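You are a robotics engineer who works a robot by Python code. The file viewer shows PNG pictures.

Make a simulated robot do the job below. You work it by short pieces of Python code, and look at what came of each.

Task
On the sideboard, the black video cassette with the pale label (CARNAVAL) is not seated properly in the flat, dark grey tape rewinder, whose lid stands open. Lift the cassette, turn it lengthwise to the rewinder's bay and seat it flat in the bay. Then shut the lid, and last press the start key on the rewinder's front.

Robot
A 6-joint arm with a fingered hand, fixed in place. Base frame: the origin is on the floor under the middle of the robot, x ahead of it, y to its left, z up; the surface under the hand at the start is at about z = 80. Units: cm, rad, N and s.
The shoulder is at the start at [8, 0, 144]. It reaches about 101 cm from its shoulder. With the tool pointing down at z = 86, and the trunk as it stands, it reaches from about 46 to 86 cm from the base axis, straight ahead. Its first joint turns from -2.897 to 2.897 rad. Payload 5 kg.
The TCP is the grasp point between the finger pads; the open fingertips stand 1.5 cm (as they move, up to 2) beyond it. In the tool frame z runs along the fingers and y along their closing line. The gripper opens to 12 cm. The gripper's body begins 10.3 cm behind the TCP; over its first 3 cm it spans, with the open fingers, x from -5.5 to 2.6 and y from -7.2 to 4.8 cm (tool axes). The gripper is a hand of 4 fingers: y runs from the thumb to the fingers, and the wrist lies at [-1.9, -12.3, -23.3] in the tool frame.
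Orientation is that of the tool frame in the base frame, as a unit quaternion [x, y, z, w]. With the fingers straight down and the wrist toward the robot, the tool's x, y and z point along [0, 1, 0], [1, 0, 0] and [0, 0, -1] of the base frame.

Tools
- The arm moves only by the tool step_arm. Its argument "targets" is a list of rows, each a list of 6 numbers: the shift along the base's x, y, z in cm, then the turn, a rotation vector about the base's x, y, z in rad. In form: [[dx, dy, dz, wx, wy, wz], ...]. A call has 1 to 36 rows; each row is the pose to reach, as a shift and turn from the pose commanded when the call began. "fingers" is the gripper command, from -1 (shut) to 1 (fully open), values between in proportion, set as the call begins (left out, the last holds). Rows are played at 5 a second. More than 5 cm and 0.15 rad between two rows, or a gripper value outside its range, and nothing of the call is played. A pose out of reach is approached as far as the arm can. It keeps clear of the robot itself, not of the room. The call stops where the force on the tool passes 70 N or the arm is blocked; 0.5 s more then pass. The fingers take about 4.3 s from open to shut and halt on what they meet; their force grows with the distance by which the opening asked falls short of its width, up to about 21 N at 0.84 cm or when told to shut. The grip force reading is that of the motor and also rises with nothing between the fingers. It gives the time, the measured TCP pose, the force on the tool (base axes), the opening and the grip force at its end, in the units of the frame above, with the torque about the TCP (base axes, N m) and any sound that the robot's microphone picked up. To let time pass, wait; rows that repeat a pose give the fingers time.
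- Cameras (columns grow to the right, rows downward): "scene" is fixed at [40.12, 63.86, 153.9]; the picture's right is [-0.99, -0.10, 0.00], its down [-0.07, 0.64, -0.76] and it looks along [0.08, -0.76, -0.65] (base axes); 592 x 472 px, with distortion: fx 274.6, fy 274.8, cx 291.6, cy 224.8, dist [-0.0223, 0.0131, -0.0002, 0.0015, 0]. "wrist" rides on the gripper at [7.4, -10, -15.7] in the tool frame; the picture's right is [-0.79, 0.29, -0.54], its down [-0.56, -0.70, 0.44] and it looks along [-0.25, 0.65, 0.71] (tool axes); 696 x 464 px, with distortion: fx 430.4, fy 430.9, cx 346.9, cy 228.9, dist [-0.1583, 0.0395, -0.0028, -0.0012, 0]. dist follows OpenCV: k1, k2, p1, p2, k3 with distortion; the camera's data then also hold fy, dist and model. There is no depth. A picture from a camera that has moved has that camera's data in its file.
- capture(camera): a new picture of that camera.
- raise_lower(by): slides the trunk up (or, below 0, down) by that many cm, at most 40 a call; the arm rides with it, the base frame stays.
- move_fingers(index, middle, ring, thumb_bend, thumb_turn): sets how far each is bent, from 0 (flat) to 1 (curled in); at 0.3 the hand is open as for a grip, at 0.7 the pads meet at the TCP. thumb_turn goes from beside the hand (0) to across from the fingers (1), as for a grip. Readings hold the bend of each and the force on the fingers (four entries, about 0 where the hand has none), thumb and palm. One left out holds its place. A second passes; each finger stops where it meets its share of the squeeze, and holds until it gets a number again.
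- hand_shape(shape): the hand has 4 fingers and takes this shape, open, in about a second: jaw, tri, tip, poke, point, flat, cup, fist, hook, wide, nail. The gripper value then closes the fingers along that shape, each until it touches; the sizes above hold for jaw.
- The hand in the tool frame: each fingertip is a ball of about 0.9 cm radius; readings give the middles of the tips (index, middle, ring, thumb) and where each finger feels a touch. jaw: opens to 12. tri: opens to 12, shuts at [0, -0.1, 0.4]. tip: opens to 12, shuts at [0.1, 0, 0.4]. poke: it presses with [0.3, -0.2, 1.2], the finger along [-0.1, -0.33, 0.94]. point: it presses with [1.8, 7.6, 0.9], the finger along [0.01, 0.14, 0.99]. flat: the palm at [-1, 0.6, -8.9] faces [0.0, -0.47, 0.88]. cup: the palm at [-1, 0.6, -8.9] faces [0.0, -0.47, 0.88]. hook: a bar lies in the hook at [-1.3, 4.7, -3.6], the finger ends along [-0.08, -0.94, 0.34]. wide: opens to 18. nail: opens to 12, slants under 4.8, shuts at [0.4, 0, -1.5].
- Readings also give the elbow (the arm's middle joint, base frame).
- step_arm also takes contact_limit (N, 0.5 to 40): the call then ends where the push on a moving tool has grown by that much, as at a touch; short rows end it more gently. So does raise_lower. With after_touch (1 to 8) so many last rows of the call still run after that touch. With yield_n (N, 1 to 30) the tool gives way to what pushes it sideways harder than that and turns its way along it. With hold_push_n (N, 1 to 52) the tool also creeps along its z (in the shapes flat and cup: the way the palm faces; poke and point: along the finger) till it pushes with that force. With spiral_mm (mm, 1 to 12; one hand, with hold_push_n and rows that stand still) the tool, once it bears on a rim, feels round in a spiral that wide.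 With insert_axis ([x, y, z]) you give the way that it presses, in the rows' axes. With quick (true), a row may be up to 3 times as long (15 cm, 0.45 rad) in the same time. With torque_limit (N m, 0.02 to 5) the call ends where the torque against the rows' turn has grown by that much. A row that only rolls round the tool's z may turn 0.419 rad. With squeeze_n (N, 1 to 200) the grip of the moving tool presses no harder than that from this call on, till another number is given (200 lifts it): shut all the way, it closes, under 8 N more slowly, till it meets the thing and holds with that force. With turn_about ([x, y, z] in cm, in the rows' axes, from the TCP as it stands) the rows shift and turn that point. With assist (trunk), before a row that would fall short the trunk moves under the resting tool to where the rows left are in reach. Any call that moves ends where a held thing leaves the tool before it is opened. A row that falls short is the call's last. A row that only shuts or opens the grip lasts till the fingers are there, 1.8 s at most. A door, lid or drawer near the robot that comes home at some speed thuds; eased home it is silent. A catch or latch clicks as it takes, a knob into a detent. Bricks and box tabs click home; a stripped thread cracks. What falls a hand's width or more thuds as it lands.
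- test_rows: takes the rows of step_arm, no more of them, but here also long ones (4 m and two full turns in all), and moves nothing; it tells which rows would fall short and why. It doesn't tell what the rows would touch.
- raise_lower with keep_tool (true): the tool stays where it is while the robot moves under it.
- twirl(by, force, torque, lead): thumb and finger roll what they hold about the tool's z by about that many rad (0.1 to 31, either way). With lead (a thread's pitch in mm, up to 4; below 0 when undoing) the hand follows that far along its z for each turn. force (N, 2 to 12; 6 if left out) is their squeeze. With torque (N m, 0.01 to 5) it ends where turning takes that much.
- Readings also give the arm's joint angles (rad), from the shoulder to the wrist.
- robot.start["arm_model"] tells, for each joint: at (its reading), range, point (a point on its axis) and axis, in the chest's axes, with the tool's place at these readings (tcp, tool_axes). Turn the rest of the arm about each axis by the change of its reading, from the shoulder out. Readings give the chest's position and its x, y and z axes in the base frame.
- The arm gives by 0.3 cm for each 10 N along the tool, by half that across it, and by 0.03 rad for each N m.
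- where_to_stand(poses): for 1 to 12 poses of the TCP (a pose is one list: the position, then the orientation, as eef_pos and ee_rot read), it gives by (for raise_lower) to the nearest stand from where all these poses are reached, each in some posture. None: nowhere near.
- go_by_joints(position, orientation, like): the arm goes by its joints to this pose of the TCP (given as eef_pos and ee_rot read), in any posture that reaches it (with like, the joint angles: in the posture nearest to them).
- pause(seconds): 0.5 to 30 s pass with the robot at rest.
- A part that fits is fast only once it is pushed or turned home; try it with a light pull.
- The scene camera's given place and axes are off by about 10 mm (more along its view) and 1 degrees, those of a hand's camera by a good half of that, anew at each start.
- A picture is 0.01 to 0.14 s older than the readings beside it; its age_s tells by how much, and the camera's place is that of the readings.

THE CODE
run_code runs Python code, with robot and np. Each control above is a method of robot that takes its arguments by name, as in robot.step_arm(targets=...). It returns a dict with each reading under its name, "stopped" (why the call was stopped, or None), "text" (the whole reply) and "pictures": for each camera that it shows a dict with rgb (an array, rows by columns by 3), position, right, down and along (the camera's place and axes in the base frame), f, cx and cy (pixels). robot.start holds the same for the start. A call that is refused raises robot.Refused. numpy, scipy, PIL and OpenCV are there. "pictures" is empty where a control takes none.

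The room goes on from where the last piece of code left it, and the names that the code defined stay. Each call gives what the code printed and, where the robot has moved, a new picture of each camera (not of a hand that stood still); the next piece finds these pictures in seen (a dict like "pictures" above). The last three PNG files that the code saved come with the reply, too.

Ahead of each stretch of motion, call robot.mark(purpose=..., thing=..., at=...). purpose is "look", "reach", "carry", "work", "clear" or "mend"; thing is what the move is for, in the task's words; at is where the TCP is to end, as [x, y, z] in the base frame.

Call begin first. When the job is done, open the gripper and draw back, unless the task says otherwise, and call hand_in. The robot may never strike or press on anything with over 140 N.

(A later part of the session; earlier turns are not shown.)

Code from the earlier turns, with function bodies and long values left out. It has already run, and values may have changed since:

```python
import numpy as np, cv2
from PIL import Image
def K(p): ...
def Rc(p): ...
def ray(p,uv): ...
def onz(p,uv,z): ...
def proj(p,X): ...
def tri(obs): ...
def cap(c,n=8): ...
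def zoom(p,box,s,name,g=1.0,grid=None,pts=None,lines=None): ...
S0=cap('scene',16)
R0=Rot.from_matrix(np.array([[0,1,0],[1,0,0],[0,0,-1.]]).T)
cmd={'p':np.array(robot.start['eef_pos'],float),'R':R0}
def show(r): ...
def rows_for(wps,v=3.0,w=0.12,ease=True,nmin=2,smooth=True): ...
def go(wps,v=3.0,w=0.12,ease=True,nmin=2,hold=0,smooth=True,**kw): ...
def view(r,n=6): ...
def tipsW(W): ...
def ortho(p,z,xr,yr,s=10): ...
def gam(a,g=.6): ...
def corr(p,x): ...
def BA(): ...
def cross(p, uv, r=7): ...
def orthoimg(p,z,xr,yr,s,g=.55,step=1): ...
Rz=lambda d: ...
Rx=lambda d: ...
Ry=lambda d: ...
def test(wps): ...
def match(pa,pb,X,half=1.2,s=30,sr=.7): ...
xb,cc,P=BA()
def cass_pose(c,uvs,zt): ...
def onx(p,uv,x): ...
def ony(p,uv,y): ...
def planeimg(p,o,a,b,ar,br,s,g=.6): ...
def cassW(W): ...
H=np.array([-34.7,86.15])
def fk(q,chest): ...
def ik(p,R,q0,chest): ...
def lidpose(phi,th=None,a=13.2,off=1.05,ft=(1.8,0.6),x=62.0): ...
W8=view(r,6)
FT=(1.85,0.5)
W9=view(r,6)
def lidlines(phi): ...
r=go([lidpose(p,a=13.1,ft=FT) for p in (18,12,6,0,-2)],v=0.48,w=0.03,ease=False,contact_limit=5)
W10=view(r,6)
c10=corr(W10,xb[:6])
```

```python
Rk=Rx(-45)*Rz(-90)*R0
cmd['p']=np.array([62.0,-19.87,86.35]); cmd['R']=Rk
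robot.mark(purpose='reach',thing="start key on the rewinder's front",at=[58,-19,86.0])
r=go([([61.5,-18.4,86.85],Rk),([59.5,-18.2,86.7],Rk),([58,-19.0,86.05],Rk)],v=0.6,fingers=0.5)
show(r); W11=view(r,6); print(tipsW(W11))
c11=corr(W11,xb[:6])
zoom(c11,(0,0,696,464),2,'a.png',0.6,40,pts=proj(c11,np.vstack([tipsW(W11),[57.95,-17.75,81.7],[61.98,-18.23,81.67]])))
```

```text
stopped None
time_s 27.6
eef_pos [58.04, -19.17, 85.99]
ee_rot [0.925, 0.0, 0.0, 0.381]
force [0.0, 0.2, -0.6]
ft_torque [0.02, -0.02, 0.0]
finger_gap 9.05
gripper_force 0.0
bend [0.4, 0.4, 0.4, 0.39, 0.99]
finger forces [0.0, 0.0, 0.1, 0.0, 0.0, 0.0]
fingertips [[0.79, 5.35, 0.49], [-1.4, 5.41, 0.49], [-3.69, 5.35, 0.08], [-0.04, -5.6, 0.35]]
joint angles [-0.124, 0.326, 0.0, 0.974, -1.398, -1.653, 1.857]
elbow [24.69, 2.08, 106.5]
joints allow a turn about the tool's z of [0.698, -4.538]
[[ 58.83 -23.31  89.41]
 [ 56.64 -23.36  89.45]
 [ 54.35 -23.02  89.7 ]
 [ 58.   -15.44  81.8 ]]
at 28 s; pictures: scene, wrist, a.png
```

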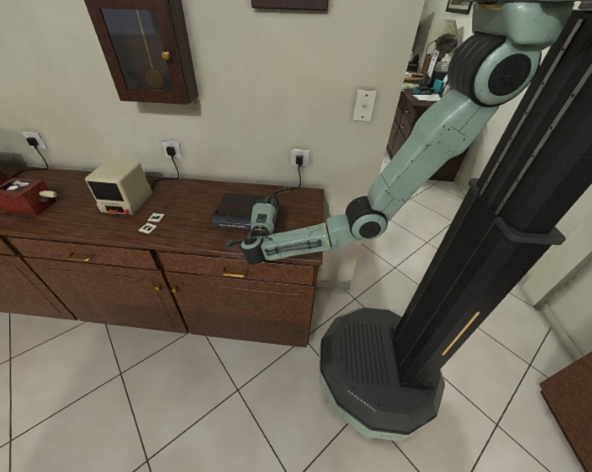

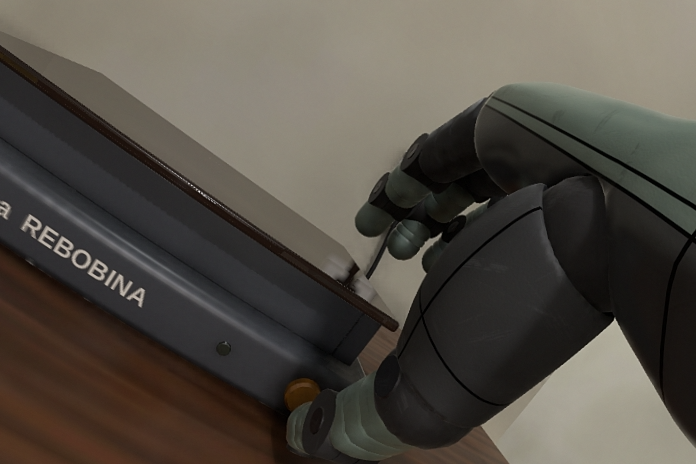

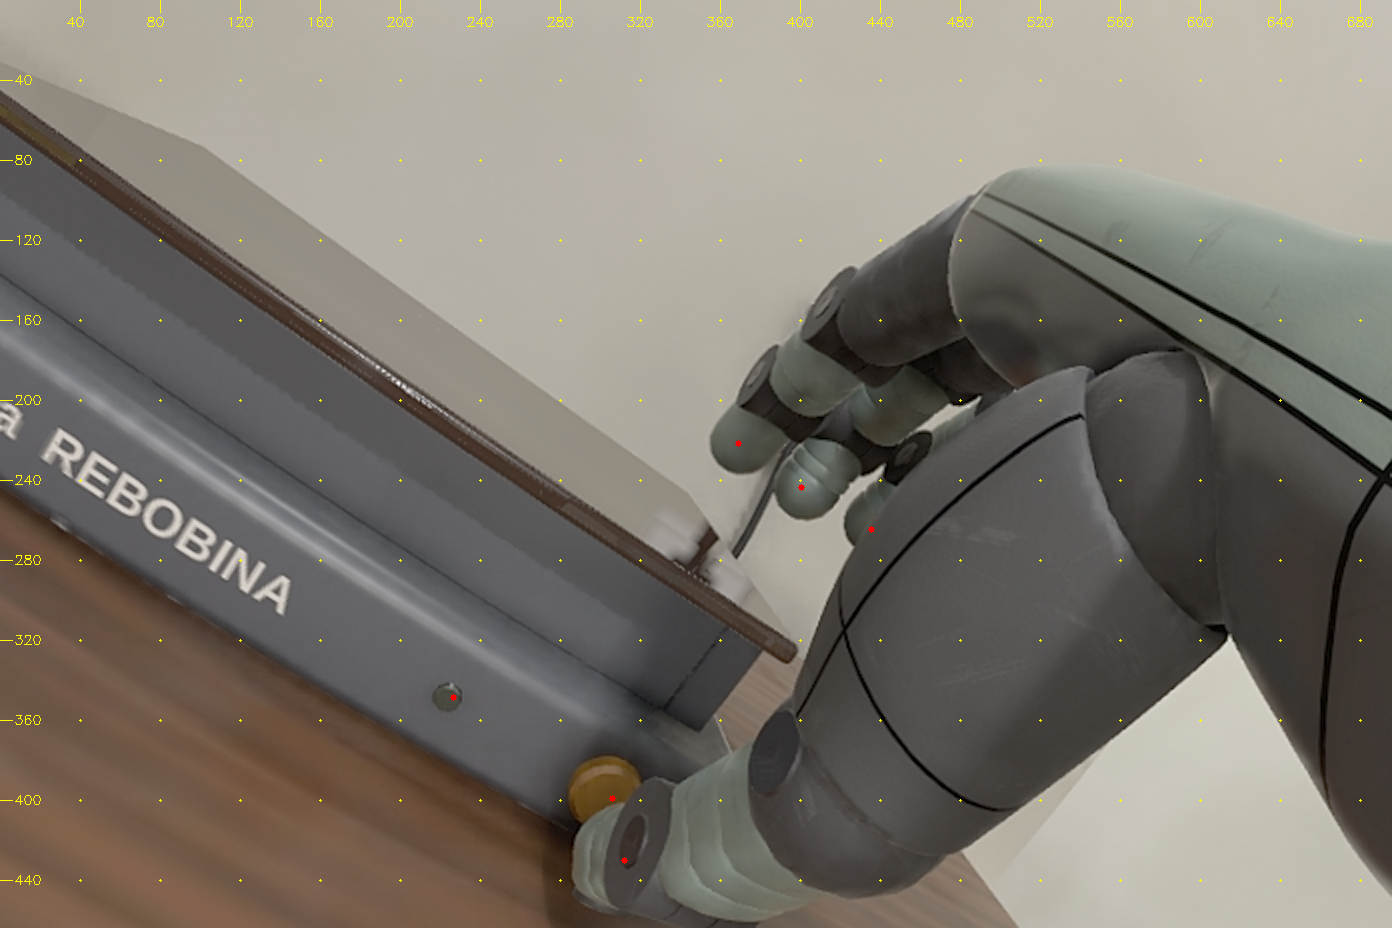

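```python
robot.mark(purpose='work',thing="start key on the rewinder's front",at=[58,-21.1,86.0])
ys=[-.45,-.9,-1.2,-1.4,-1.6,-1.8,-2.0,-2.2,-2.4]
rows=[[0,y,0,0,0,0] for y in ys]+[[0,0.0,0.15,0,0,0],[0,1.0,0.5,0,0,0]]
r=robot.step_arm(targets=rows,contact_limit=7,after_touch=2)
print(r['text']); W12=view(r,6); print(tipsW(W12))
c12=corr(W12,xb[:6])
zoom(c12,(0,0,696,464),2,'a.png',0.6,40,pts=proj(c12,np.vstack([[57.95,-17.75,81.7]])))
```

```text
time_s: 31.3
eef_pos: [57.92, -17.96, 86.56]
ee_rot: [0.925, 0.0, 0.0, 0.381]
force: [0.4, 0.9, -0.4]
ft_torque: [0.01, 0.02, 0.02]
finger_gap: 9.05
gripper_force: 0.0
shape: jaw
bend: [0.4, 0.4, 0.4, 0.39, 0.99]
finger forces: [0.1, 0.1, 0.0, 0.0, 0.1, 0.1]
fingertips: [[0.79, 5.35, 0.49], [-1.4, 5.41, 0.49], [-3.69, 5.35, 0.08], [-0.02, -5.52, 0.45]]
joint angles: [-0.147, 0.323, 0.0, 0.995, -1.395, -1.679, 1.843]
elbow: [24.41, 2.63, 106.65]
joints allow a turn about the tool's z of: [0.698, -4.538]
trunk travel left (down, up): [-72.0, 12.0]
chest position: [0.09, 0.06, 143.99]
chest axes: [[1.0, 0.0, -0.0001], [0.0, 1.0, -0.0001], [0.0001, 0.0001, 1.0]]
heard: click
[[ 58.71 -22.1   89.98]
 [ 56.52 -22.15  90.02]
 [ 54.23 -21.81  90.27]
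 [ 57.9  -14.36  82.35]]
at 31 s; pictures: scene, wrist, a.png
```

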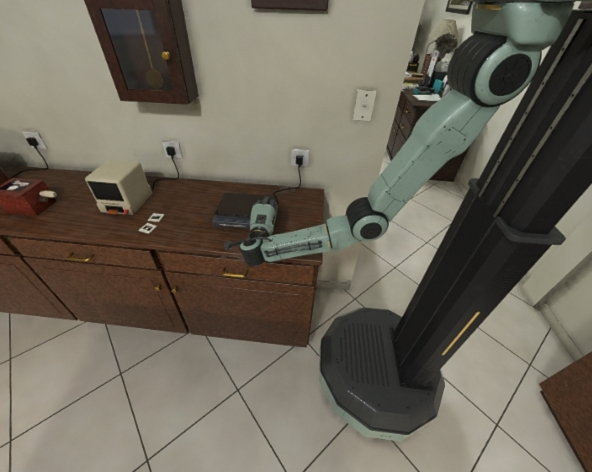

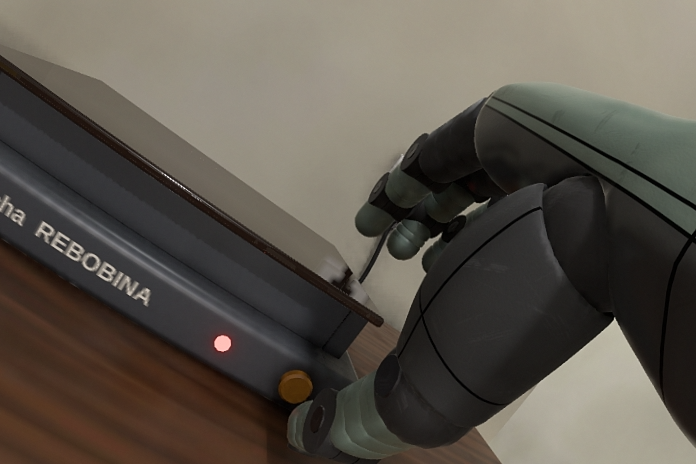

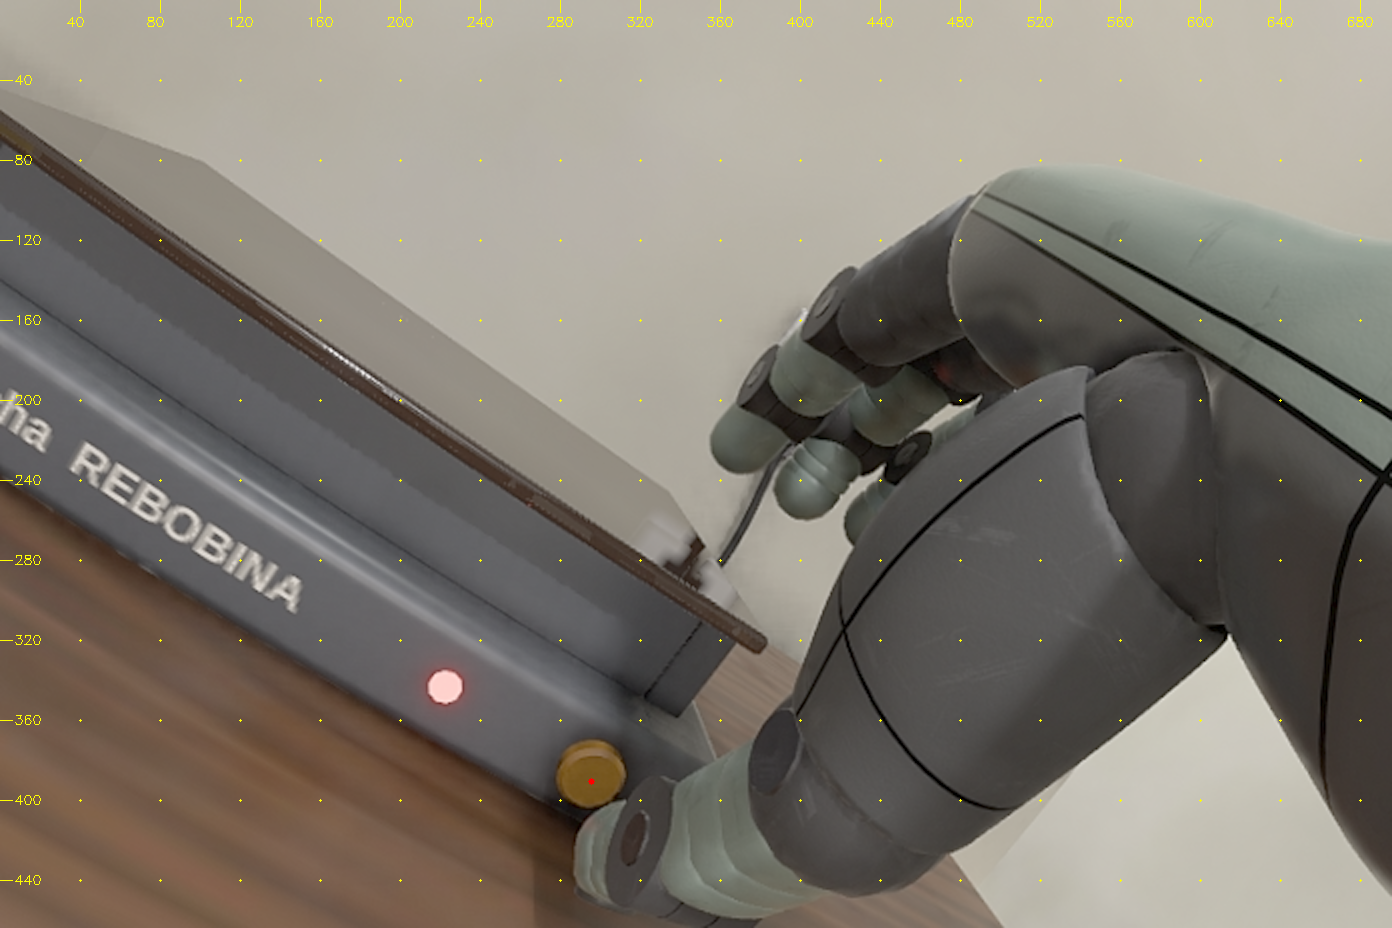

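```python
cmd['p']=np.array([58,-18.0,86.55])
robot.mark(purpose='clear',thing='tape rewinder',at=[58,-13,103])
r=go([([58,-13,103],Rx(-25)*Rz(-90)*R0)],v=2.8,fingers=1)
print(r['text']); W13=view(r,8)
zoom(W13['S'],(190,150,310,250),8,'b.png',0.6,10)
```

```text
time_s: 33.3
eef_pos: [57.91, -13.0, 102.94]
ee_rot: [0.977, 0.001, -0.001, 0.215]
force: [0.2, 0.2, 0.2]
ft_torque: [-0.01, 0.0, -0.03]
finger_gap: 11.51
gripper_force: 0.1
shape: jaw
bend: [0.3, 0.3, 0.3, 0.34, 0.98]
finger forces: [0.0, 0.1, 0.0, 0.1, 0.0, 0.0]
fingertips: [[0.88, 6.9, 0.38], [-1.45, 6.87, 0.56], [-3.6, 6.95, 0.12], [0.03, -6.97, 0.2]]
joint angles: [-0.162, 0.323, 0.0, 1.726, -1.183, -1.92, 1.201]
elbow: [24.37, 2.78, 106.94]
joints allow a turn about the tool's z of: [0.175, -2.443]
trunk travel left (down, up): [-72.0, 12.0]
chest position: [0.09, 0.04, 143.99]
chest axes: [[1.0, 0.0, -0.0001], [0.0, 1.0, 0.0001], [0.0001, -0.0001, 1.0]]
at 33 s; pictures: scene, wrist, b.png
```

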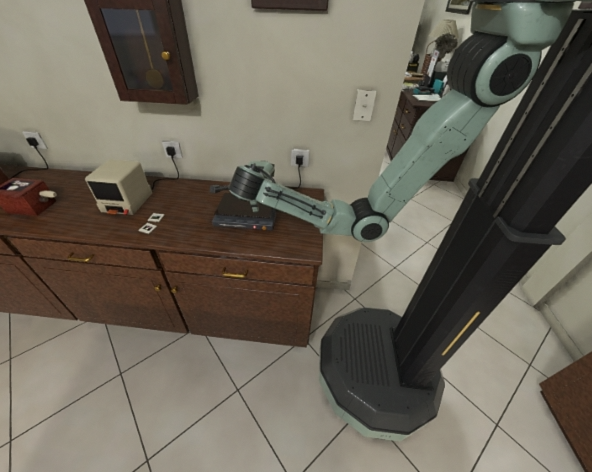

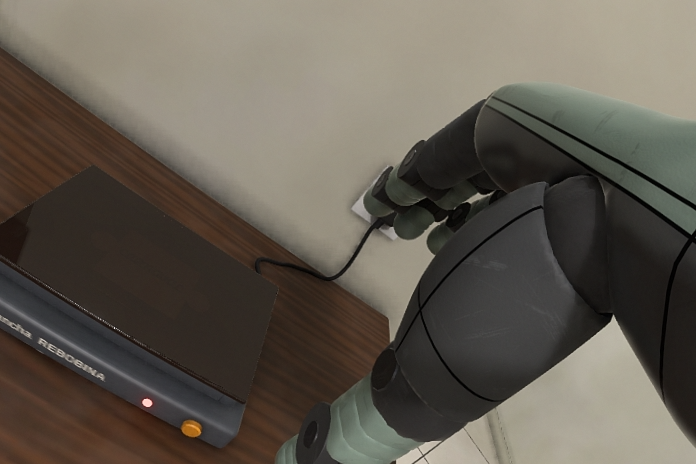

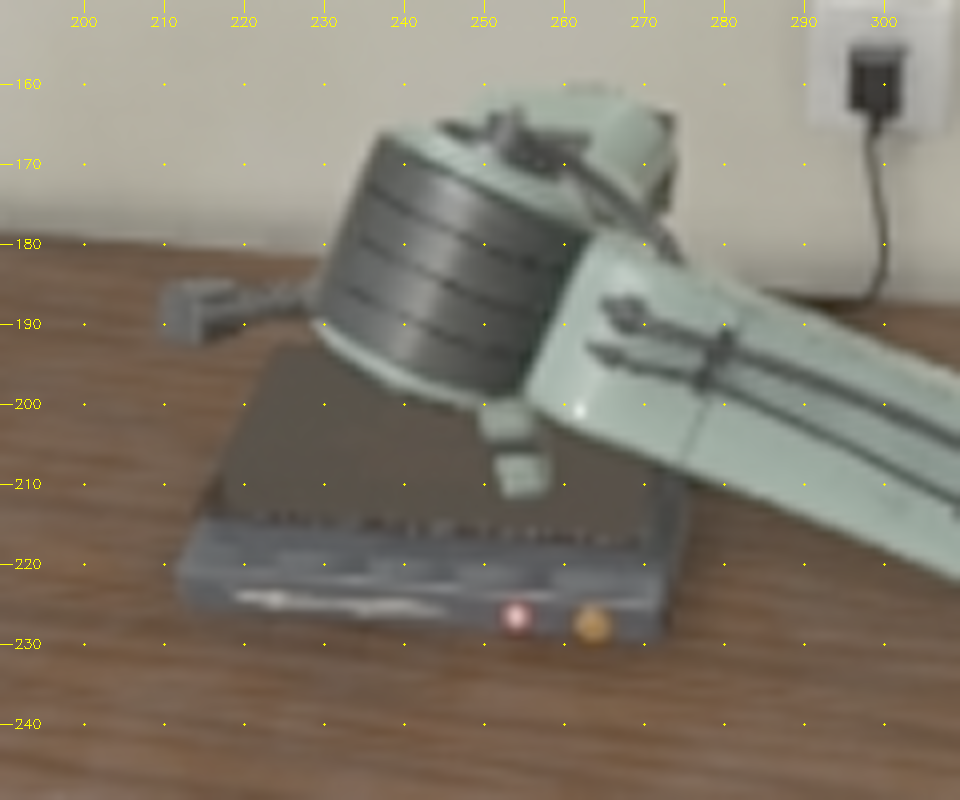

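```python
def keyc(p):
    a=p['f32'][222:235,258:270]; w=np.clip(a[...,0]-a[...,2]-45,0,None); v,u=np.mgrid[222:235,258:270]
    return ((u*w).sum()/w.sum(),(v*w).sum()/w.sum())
for n,p in (('start',S0),('before lid',W8['S']),('end',W13['S'])): print(n,onz(cc['S'],keyc(p),81.75))
print('lamp before/after',onz(c11,(223.5,348.3),81.67),onz(c12,(222.5,343.3),81.67))
```

```text
start [ 58.12 -17.87  81.75]
before lid [ 58.13 -17.87  81.75]
end [ 57.97 -18.46  81.75]
lamp before/after [ 62.1  -18.07  81.67] [ 61.87 -18.27  81.67]
at 33 s; pictures: none, as the robot has not moved
```

Request:
hand_in()

```text
Handed in.
```

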